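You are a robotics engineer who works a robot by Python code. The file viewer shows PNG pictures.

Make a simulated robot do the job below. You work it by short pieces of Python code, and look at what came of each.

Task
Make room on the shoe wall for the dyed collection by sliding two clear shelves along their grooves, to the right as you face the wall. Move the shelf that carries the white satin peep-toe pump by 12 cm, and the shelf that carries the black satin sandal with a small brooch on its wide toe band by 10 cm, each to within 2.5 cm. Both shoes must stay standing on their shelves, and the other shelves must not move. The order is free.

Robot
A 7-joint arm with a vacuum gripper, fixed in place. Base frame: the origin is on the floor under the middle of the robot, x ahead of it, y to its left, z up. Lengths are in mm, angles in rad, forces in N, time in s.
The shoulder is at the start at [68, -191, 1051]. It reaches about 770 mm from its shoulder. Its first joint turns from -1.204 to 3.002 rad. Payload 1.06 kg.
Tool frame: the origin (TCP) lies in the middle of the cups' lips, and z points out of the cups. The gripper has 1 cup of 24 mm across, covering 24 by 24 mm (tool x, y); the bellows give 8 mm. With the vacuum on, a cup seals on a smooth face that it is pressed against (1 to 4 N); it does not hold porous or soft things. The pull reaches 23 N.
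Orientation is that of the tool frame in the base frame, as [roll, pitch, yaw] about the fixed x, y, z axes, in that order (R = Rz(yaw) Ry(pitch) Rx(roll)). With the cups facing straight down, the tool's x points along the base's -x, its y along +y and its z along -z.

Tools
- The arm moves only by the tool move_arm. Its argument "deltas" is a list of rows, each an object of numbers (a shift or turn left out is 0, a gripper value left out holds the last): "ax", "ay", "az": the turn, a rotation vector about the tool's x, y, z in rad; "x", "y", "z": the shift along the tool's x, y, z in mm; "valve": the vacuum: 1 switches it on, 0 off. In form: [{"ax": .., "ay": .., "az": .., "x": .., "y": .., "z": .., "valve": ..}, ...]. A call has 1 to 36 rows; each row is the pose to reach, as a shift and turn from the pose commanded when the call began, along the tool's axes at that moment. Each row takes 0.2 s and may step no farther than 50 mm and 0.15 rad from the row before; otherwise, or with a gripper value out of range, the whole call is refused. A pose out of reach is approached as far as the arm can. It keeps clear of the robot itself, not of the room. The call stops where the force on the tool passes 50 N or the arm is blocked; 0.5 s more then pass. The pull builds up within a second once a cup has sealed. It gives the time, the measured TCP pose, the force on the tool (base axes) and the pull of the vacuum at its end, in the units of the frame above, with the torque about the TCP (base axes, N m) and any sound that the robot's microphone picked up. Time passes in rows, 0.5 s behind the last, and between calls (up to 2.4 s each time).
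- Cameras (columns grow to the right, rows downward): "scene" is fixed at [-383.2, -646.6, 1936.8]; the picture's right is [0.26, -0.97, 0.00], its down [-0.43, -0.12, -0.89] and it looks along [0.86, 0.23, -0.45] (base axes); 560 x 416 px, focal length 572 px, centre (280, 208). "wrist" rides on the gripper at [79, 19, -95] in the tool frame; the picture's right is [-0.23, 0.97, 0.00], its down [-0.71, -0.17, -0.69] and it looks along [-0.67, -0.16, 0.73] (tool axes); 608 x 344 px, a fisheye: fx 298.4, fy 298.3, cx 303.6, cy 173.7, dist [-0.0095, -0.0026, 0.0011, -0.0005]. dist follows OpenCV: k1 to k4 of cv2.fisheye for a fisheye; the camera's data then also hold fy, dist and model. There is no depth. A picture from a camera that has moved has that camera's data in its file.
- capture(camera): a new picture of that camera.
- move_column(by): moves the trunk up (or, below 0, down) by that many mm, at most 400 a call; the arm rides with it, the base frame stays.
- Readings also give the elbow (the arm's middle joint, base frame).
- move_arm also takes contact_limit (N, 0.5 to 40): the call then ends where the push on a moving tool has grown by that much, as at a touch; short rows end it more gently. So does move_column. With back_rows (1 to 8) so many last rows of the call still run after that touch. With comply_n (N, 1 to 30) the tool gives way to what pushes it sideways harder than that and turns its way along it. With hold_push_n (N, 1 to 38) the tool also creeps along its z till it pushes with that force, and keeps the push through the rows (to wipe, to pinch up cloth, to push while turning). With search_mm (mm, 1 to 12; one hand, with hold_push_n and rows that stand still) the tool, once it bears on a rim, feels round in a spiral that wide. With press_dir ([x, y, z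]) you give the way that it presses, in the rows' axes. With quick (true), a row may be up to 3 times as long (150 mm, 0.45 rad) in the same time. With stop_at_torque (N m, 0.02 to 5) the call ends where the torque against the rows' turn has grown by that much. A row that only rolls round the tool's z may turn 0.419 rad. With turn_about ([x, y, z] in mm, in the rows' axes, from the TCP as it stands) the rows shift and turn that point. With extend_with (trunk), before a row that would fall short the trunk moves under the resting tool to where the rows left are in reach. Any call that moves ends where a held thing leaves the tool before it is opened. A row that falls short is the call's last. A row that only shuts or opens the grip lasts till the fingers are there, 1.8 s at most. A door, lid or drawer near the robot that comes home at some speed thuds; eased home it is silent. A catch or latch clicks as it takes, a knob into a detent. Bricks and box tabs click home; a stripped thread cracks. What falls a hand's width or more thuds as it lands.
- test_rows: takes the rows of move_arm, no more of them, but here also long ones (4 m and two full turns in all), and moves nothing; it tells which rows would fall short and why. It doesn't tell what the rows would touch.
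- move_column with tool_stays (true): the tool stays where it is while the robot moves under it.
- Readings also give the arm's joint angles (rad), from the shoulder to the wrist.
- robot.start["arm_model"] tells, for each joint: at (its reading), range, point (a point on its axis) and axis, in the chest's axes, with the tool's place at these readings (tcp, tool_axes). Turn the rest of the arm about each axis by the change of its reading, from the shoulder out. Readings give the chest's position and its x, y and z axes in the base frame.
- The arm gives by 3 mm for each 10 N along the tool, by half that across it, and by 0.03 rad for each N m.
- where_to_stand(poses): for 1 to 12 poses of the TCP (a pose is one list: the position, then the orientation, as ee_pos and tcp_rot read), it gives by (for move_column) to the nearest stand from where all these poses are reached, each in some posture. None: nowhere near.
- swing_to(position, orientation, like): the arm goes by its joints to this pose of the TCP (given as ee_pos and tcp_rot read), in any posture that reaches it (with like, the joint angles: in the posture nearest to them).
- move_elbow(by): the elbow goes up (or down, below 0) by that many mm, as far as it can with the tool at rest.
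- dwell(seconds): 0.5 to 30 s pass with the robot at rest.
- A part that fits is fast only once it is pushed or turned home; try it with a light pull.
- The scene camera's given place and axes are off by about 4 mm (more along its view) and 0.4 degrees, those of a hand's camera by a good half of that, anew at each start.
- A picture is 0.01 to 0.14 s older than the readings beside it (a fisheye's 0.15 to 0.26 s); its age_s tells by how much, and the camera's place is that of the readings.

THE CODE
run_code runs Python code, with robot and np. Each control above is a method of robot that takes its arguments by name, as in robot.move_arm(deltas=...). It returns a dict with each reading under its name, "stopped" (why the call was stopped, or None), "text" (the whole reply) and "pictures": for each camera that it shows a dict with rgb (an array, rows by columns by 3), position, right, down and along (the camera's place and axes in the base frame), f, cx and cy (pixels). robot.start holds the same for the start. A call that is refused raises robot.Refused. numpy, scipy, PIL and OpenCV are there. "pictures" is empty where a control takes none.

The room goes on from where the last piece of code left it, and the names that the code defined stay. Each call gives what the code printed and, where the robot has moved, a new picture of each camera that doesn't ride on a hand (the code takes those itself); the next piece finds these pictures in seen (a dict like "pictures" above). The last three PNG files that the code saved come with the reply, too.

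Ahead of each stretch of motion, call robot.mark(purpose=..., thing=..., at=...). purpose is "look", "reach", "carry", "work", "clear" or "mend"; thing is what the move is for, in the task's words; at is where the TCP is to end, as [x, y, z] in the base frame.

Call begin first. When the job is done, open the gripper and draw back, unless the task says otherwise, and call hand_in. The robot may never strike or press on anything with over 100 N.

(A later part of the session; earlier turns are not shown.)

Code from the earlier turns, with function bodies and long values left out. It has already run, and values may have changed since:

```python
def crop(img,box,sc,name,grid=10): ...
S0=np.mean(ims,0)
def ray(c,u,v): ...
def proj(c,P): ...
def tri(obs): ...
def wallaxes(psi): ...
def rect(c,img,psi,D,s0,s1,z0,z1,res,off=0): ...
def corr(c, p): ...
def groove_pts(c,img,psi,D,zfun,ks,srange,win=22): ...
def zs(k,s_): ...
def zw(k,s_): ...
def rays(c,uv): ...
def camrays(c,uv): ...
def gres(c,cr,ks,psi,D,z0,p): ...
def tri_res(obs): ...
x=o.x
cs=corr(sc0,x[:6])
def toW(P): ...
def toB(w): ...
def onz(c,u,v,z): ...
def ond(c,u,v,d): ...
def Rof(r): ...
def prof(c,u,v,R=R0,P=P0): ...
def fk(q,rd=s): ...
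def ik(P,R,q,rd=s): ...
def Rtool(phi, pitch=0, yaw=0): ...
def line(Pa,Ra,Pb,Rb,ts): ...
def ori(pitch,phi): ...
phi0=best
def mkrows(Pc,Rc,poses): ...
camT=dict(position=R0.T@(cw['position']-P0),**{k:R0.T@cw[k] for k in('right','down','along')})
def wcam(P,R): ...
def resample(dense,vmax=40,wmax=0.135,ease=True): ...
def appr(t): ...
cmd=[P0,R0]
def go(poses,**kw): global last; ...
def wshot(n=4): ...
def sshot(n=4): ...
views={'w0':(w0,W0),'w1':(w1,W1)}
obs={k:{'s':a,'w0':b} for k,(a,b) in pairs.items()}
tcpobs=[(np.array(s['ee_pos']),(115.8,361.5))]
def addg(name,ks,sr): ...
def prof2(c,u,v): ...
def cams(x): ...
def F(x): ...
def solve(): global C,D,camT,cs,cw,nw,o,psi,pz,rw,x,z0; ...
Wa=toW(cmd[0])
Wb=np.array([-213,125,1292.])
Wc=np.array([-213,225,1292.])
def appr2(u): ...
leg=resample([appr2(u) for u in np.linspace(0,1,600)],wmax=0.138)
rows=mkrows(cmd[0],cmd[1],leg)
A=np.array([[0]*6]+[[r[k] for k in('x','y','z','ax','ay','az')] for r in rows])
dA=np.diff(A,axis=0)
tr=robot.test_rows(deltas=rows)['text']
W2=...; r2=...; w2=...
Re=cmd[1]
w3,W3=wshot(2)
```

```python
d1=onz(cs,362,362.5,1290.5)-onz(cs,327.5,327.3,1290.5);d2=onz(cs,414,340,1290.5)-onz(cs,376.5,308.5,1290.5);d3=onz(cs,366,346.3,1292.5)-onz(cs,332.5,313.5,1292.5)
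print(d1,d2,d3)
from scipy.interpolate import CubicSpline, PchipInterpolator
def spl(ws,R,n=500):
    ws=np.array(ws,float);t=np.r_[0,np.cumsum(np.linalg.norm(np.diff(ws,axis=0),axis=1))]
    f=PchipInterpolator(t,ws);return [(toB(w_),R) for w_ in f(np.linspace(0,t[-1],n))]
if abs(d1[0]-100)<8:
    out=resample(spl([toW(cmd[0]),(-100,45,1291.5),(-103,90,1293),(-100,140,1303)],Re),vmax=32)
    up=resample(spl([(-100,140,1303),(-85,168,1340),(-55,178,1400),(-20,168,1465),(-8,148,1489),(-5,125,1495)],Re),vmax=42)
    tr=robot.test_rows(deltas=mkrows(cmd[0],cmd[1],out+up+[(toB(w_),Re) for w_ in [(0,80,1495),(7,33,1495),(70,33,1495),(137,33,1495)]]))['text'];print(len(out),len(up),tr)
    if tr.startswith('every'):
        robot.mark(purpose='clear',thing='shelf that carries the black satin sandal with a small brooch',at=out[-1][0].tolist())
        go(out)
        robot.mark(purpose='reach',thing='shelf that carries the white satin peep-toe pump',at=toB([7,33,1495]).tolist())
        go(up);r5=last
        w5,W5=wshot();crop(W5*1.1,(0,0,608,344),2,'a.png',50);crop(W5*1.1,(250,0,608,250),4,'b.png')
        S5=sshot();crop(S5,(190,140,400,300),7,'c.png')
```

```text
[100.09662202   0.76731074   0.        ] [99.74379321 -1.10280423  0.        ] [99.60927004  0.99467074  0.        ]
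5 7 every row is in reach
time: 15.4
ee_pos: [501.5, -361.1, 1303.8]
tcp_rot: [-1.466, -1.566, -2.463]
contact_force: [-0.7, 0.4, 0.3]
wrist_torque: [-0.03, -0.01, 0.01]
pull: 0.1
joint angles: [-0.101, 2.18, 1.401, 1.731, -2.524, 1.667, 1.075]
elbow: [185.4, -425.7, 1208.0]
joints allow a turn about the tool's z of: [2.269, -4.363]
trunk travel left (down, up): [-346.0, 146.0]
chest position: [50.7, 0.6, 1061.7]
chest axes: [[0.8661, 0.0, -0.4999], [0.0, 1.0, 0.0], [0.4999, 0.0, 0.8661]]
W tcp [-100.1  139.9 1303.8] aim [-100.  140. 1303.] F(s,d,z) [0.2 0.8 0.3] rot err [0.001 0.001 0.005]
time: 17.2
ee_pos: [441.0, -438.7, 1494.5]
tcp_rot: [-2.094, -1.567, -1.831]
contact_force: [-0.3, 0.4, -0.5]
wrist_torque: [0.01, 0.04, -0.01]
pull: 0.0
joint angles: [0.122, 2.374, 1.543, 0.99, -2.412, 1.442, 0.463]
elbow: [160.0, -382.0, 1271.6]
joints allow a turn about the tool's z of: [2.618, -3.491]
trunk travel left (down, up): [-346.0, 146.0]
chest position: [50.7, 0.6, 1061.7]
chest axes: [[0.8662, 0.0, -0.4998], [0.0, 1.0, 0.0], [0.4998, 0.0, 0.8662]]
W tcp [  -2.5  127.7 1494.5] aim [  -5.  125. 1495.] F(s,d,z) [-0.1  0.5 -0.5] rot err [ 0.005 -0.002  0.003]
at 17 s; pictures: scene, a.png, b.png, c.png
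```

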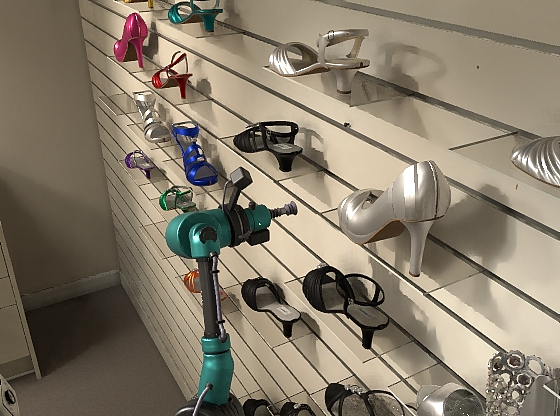

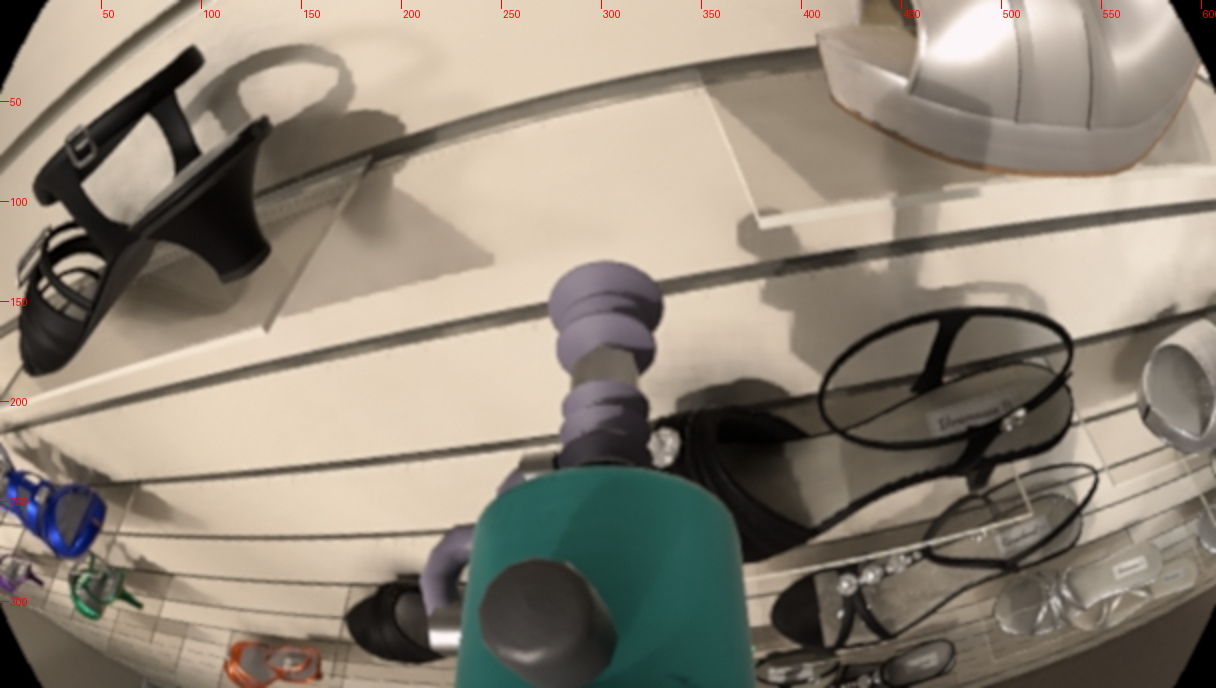

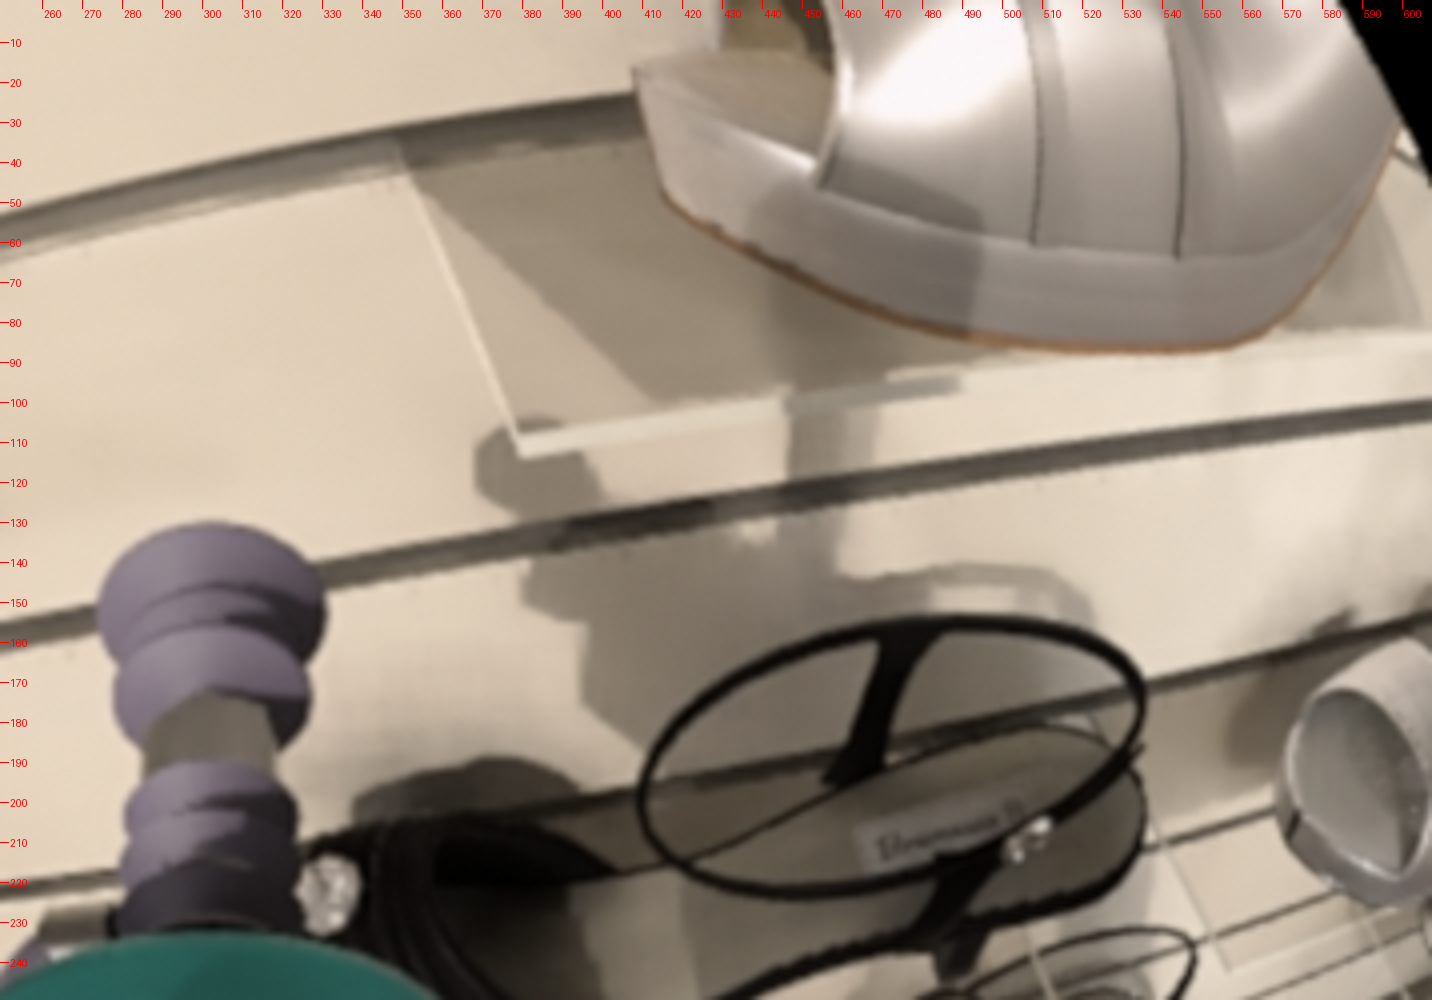

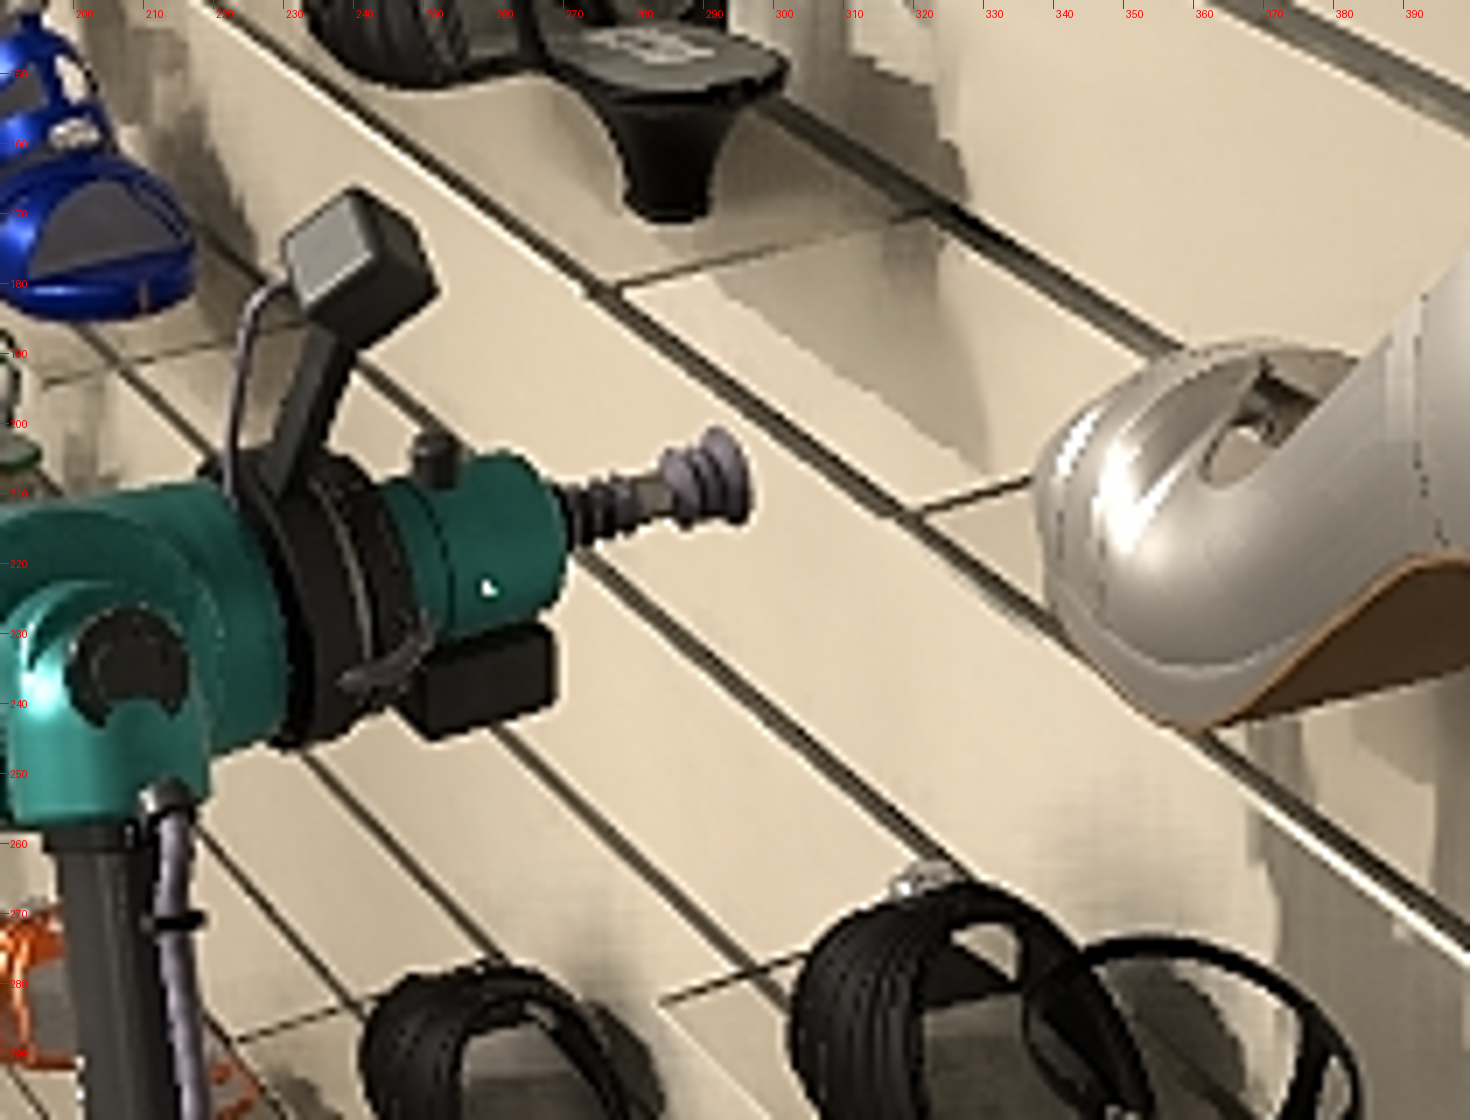

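```python
c5=corr(w5,x[6:12])
Pe,e=tri([(cs,316,213.5),(C['w1'],390.5,309.5),(c5,379.5,111)]);E=toW(Pe);print(E,e,onz(c5,379.5,111,1494))
if np.linalg.norm(E-[35.5,105.8,1494.2])<4:
    zz=1494.5
    robot.mark(purpose='reach',thing='shelf that carries the white satin peep-toe pump',at=toB([7,32,zz]).tolist())
    go([(toB(w_),Re) for w_ in [(-4,108,zz),(-1,78,zz),(3,48,zz),(7,32,zz)]])
    if last['stopped'] is None and np.linalg.norm(last['contact_force'])<3 and np.linalg.norm(toW(last['ee_pos'])-[7,32,zz])<6:
        robot.mark(purpose='work',thing='shelf that carries the white satin peep-toe pump',at=toB([136,32,zz]).tolist())
        ss=np.r_[10,13,16,19,23,np.linspace(27.5,130,22),133.5,136]
        go([(toB([s_,32,zz]),Re) for s_ in ss],contact_limit=18);r6=last
    w6,W6=wshot(2);crop(W6*1.1,(0,0,608,344),2,'b.png',50)
    S6=sshot();crop(S6,(300,160,560,416),5,'c.png')
```

```text
[  35.16534537  105.3751954  1494.42747103] [array([ 0.2, -0.1]), array([ 0.4, -0. ]), array([1.3, 1.2])] [  34.86871674  103.53662484 1494.        ]
time: 18.5
ee_pos: [499.9, -511.7, 1493.2]
tcp_rot: [-1.727, -1.568, -2.199]
contact_force: [-1.4, -0.5, 0.5]
wrist_torque: [-0.02, -0.01, 0.02]
pull: 0.2
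joint angles: [0.005, 2.491, 1.566, 0.496, -2.374, 1.096, 0.274]
elbow: [194.3, -350.6, 1274.1]
joints allow a turn about the tool's z of: [2.793, -3.316]
trunk travel left (down, up): [-346.0, 146.0]
chest position: [50.7, 0.6, 1061.8]
chest axes: [[0.8662, 0.0, -0.4998], [0.0, 1.0, 0.0], [0.4998, 0.0, 0.8662]]
W tcp [   7.4   34.4 1493.2] aim [   7.    32.  1494.5] F(s,d,z) [1.3 0.6 0.5] rot err [ 0.004 -0.     0.003]
time: 24.9
ee_pos: [411.6, -603.2, 1493.8]
tcp_rot: [-1.702, -1.568, -2.226]
contact_force: [0.5, 1.8, -1.2]
wrist_torque: [-0.04, -0.07, -0.13]
pull: 0.1
joint angles: [0.138, 2.292, 1.625, 0.525, -2.34, 1.093, 0.014]
elbow: [152.1, -396.4, 1254.1]
joints allow a turn about the tool's z of: [2.967, -2.967]
trunk travel left (down, up): [-346.0, 146.0]
chest position: [49.9, 1.4, 1060.8]
chest axes: [[0.8663, -0.0002, -0.4995], [0.0, 1.0, -0.0003], [0.4995, 0.0003, 0.8663]]
W tcp [ 134.5   32.  1493.8] aim [ 136.    32.  1494.5] F(s,d,z) [-1.6  0.9 -1.2] rot err [ 0.002 -0.     0.003]
at 25 s; pictures: scene, b.png, c.png
```

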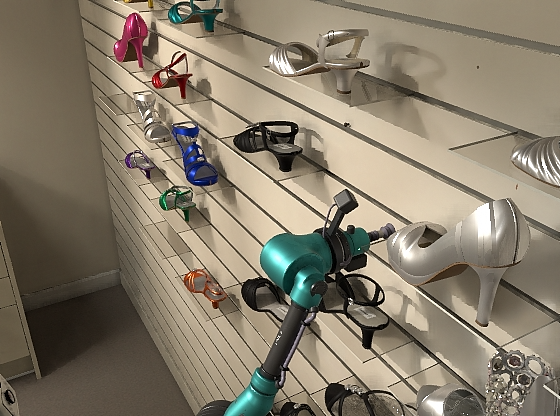

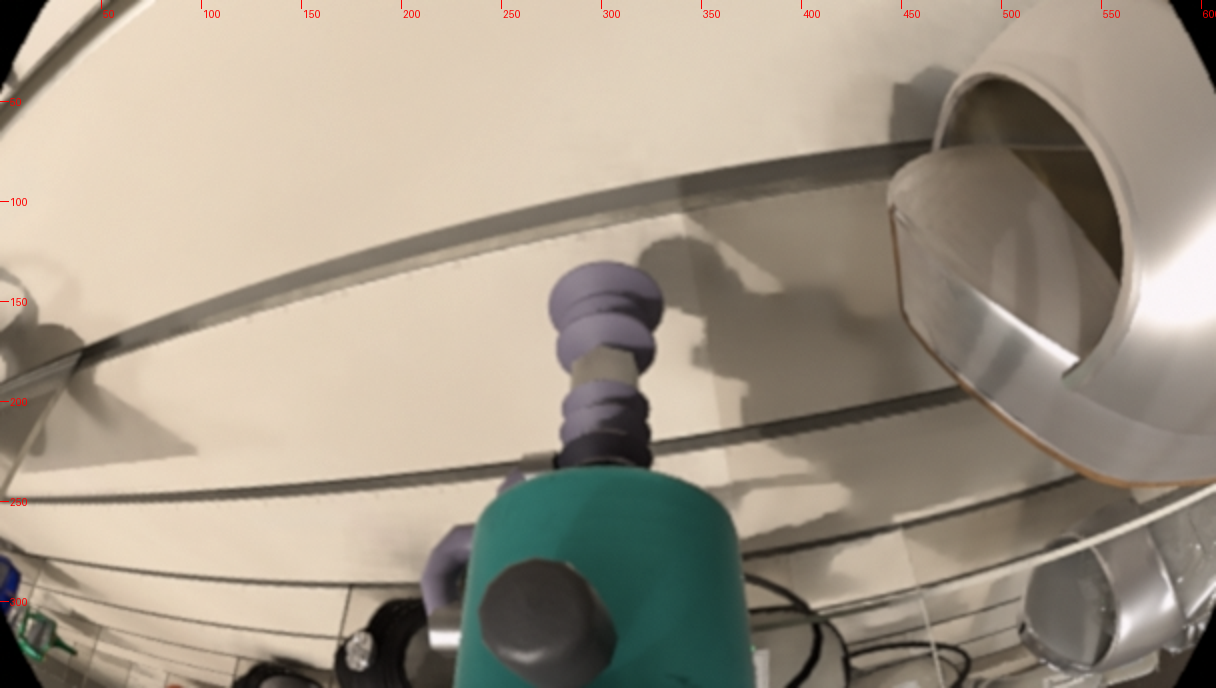

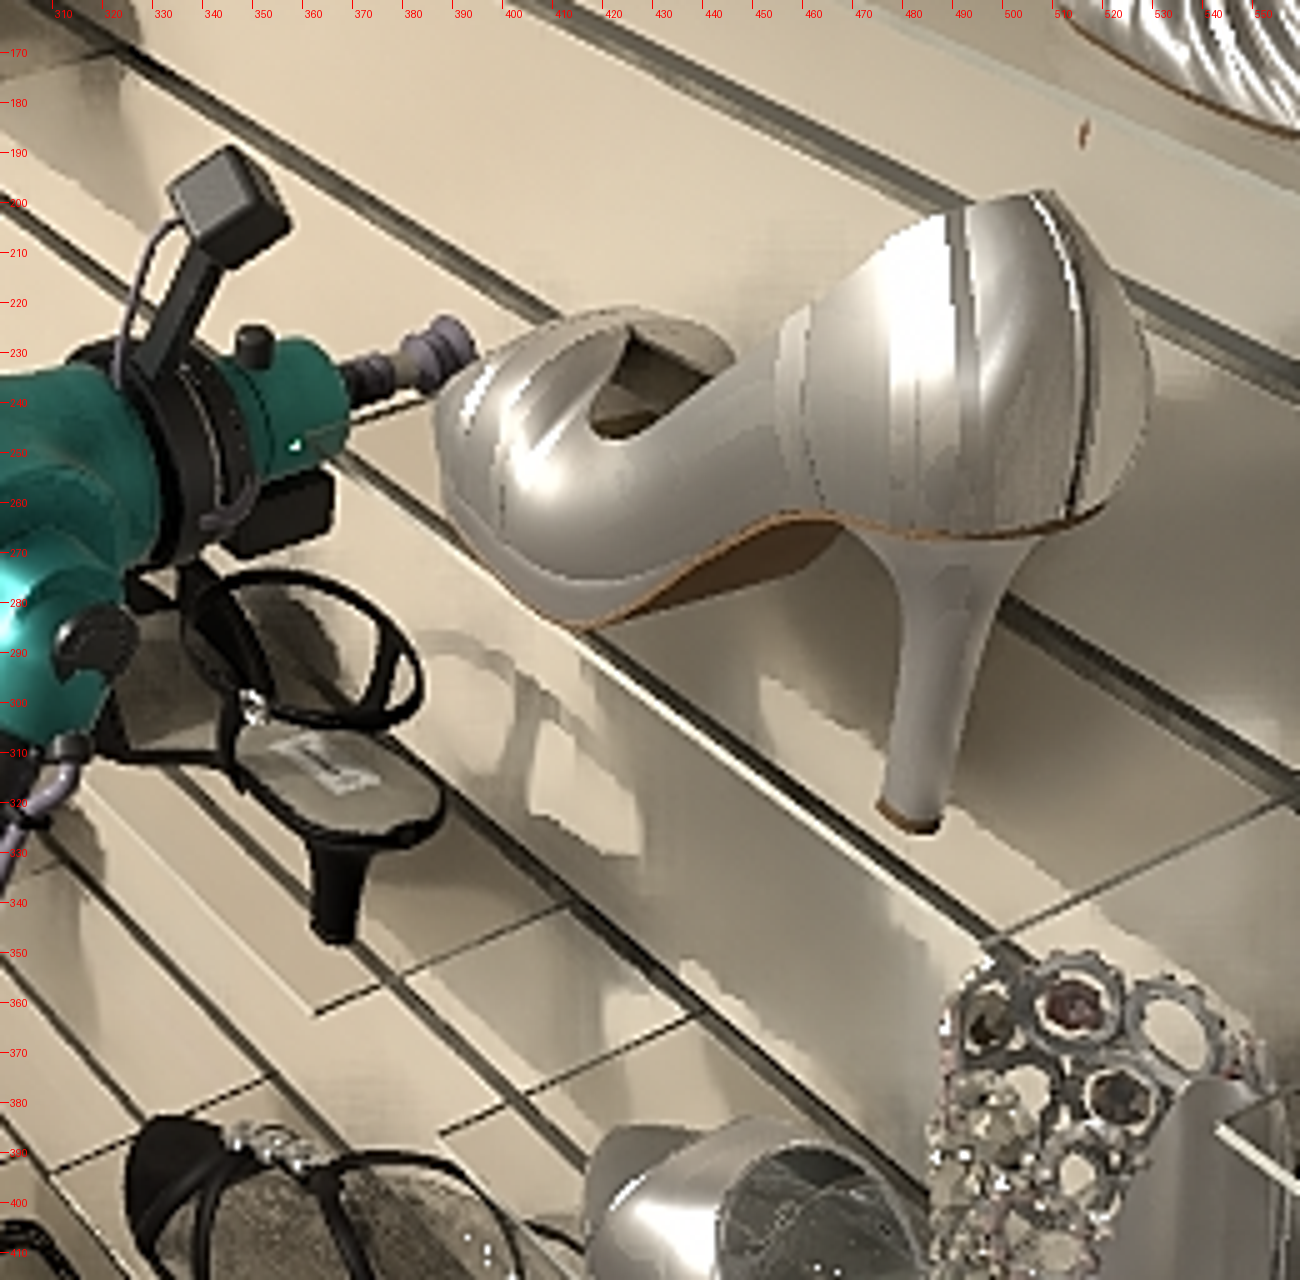

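```python
e1=onz(cs,493.5,349.7,1494)-onz(cs,423,294,1494);e2=onz(cs,558,318.5,1494)-onz(cs,485,270,1494);e3=onz(cs,481.5,322.7,1496)-onz(cs,414,273.5,1496)
print(e1,e2,e3)
if abs(e1[0]-120)<8:
    out=resample(spl([toW(cmd[0]),(128,45,1494.5),(122,90,1495),(115,150,1495),(100,250,1490)],Re),vmax=38)
    tr=robot.test_rows(deltas=mkrows(cmd[0],cmd[1],out))['text'];print(len(out),tr)
    if tr.startswith('every'):
        robot.mark(purpose='clear',thing='shelf that carries the white satin peep-toe pump',at=out[-1][0].tolist())
        go(out)
        S7=sshot();crop(S7,(0,0,560,416),3,'a.png',50)
        crop(np.dstack([S0.mean(2),S7.mean(2),S7.mean(2)]),(0,0,560,416),3,'b.png',50)
        w7,W7=wshot(2);crop(W7*1.1,(0,0,608,344),2,'c.png',50)
```

```text
[119.48863612   3.62356731   0.        ] [118.85489961   4.55308236   0.        ] [120.02399      0.56430337   0.        ]
7 every row is in reach
time: 26.7
ee_pos: [280.8, -424.6, 1490.7]
tcp_rot: [-1.33, -1.567, -2.596]
contact_force: [-0.1, 0.5, 0.2]
wrist_torque: [0.02, 0.03, 0.01]
pull: 0.0
joint angles: [0.445, 2.187, 1.545, 1.375, -2.321, 1.792, 0.379]
elbow: [82.5, -423.1, 1248.0]
joints allow a turn about the tool's z of: [2.793, -3.491]
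trunk travel left (down, up): [-346.0, 146.0]
chest position: [51.1, -0.9, 1059.6]
chest axes: [[0.866, 0.0, -0.5001], [0.0, 1.0, 0.0], [0.5001, 0.0, 0.866]]
W tcp [ 101.   250.8 1490.7] aim [ 100.  250. 1490.] F(s,d,z) [-0.3  0.4  0.2] rot err [0.004 0.001 0.004]
at 27 s; pictures: scene, a.png, b.png, c.png
```

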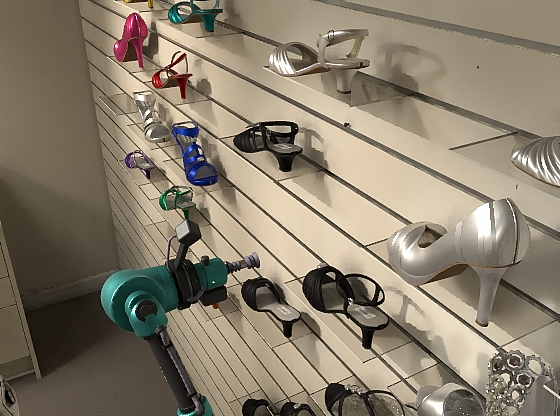

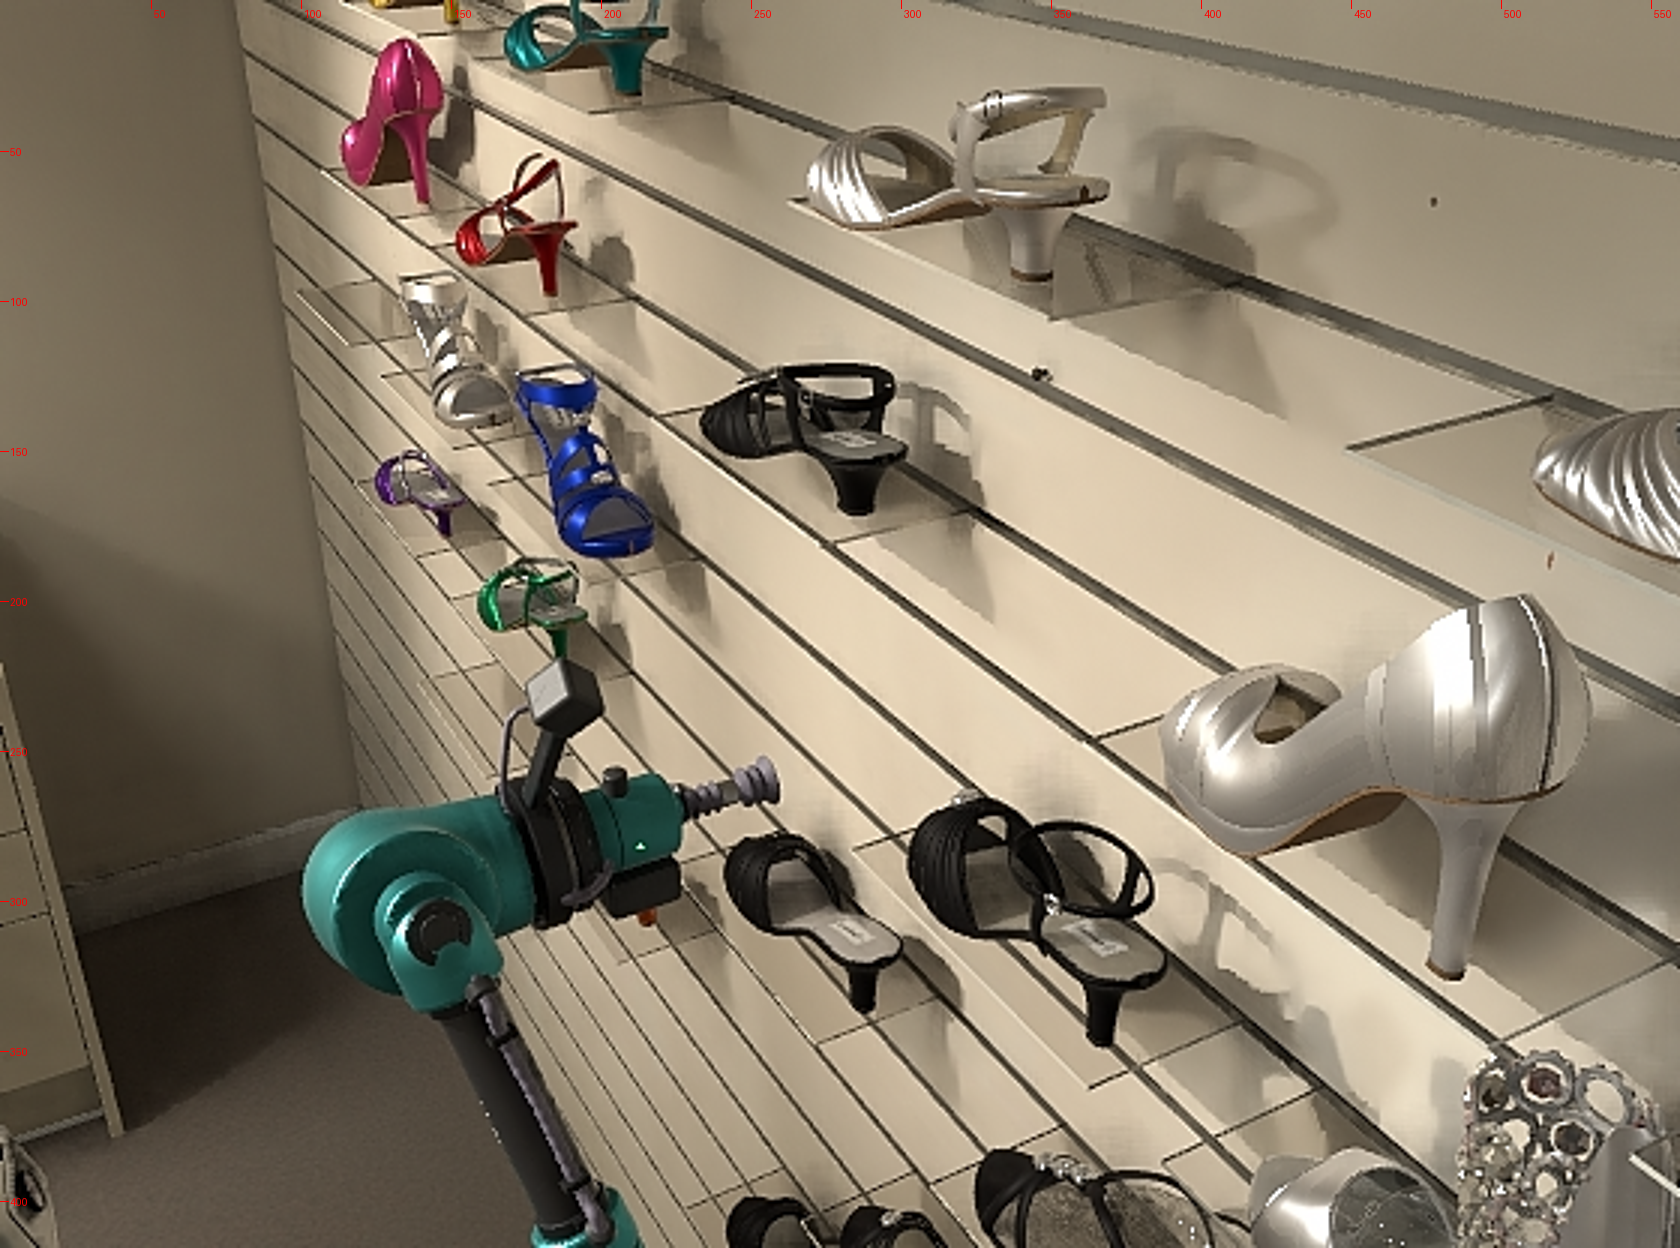

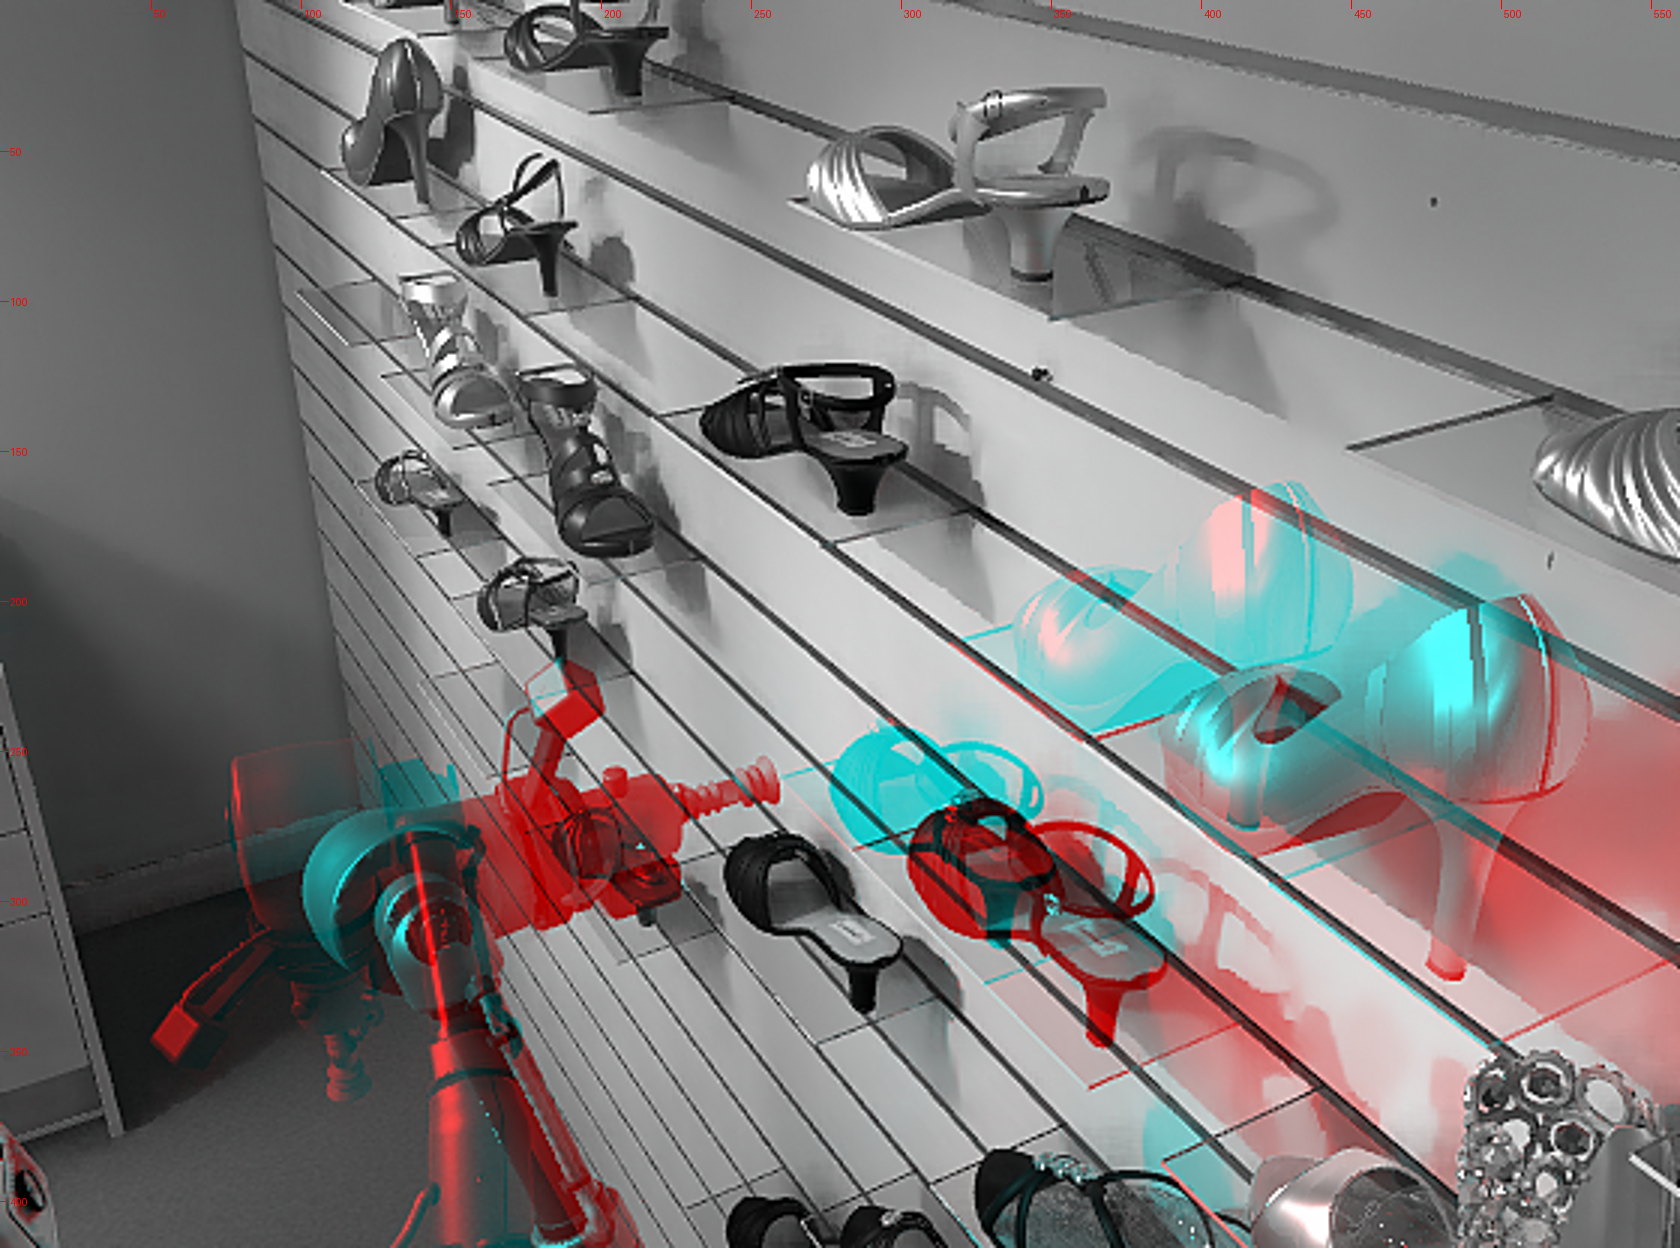

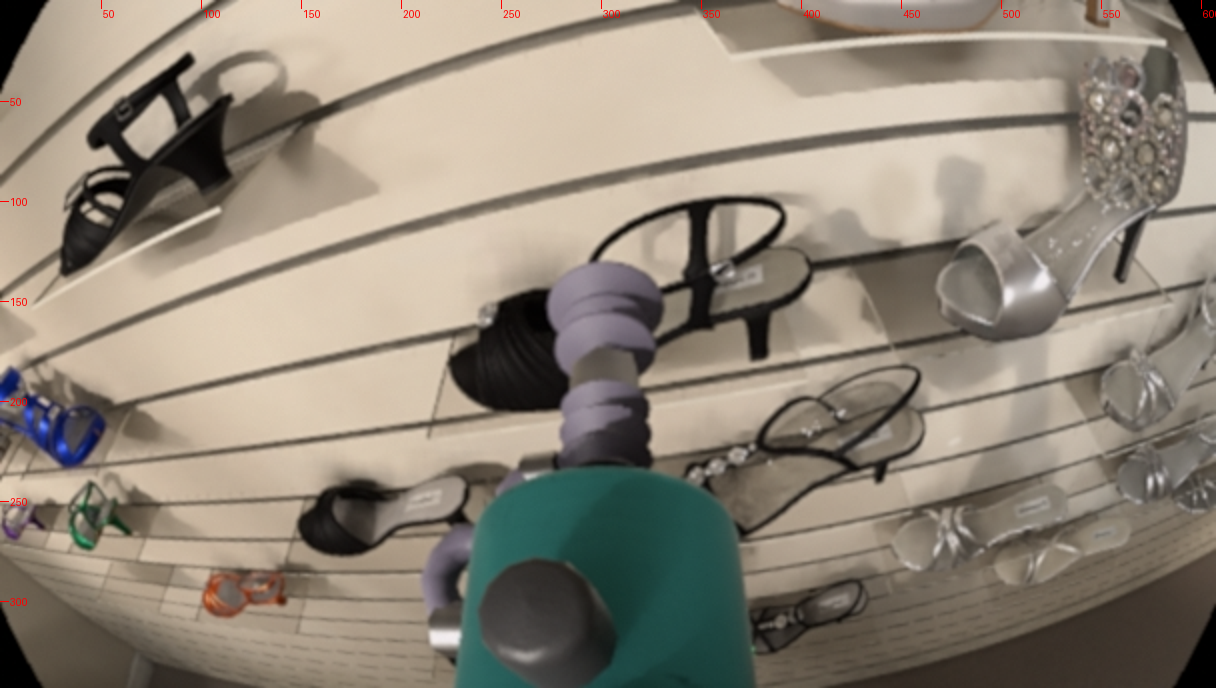

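Request:
hand_in()

```text
Handed in.
```

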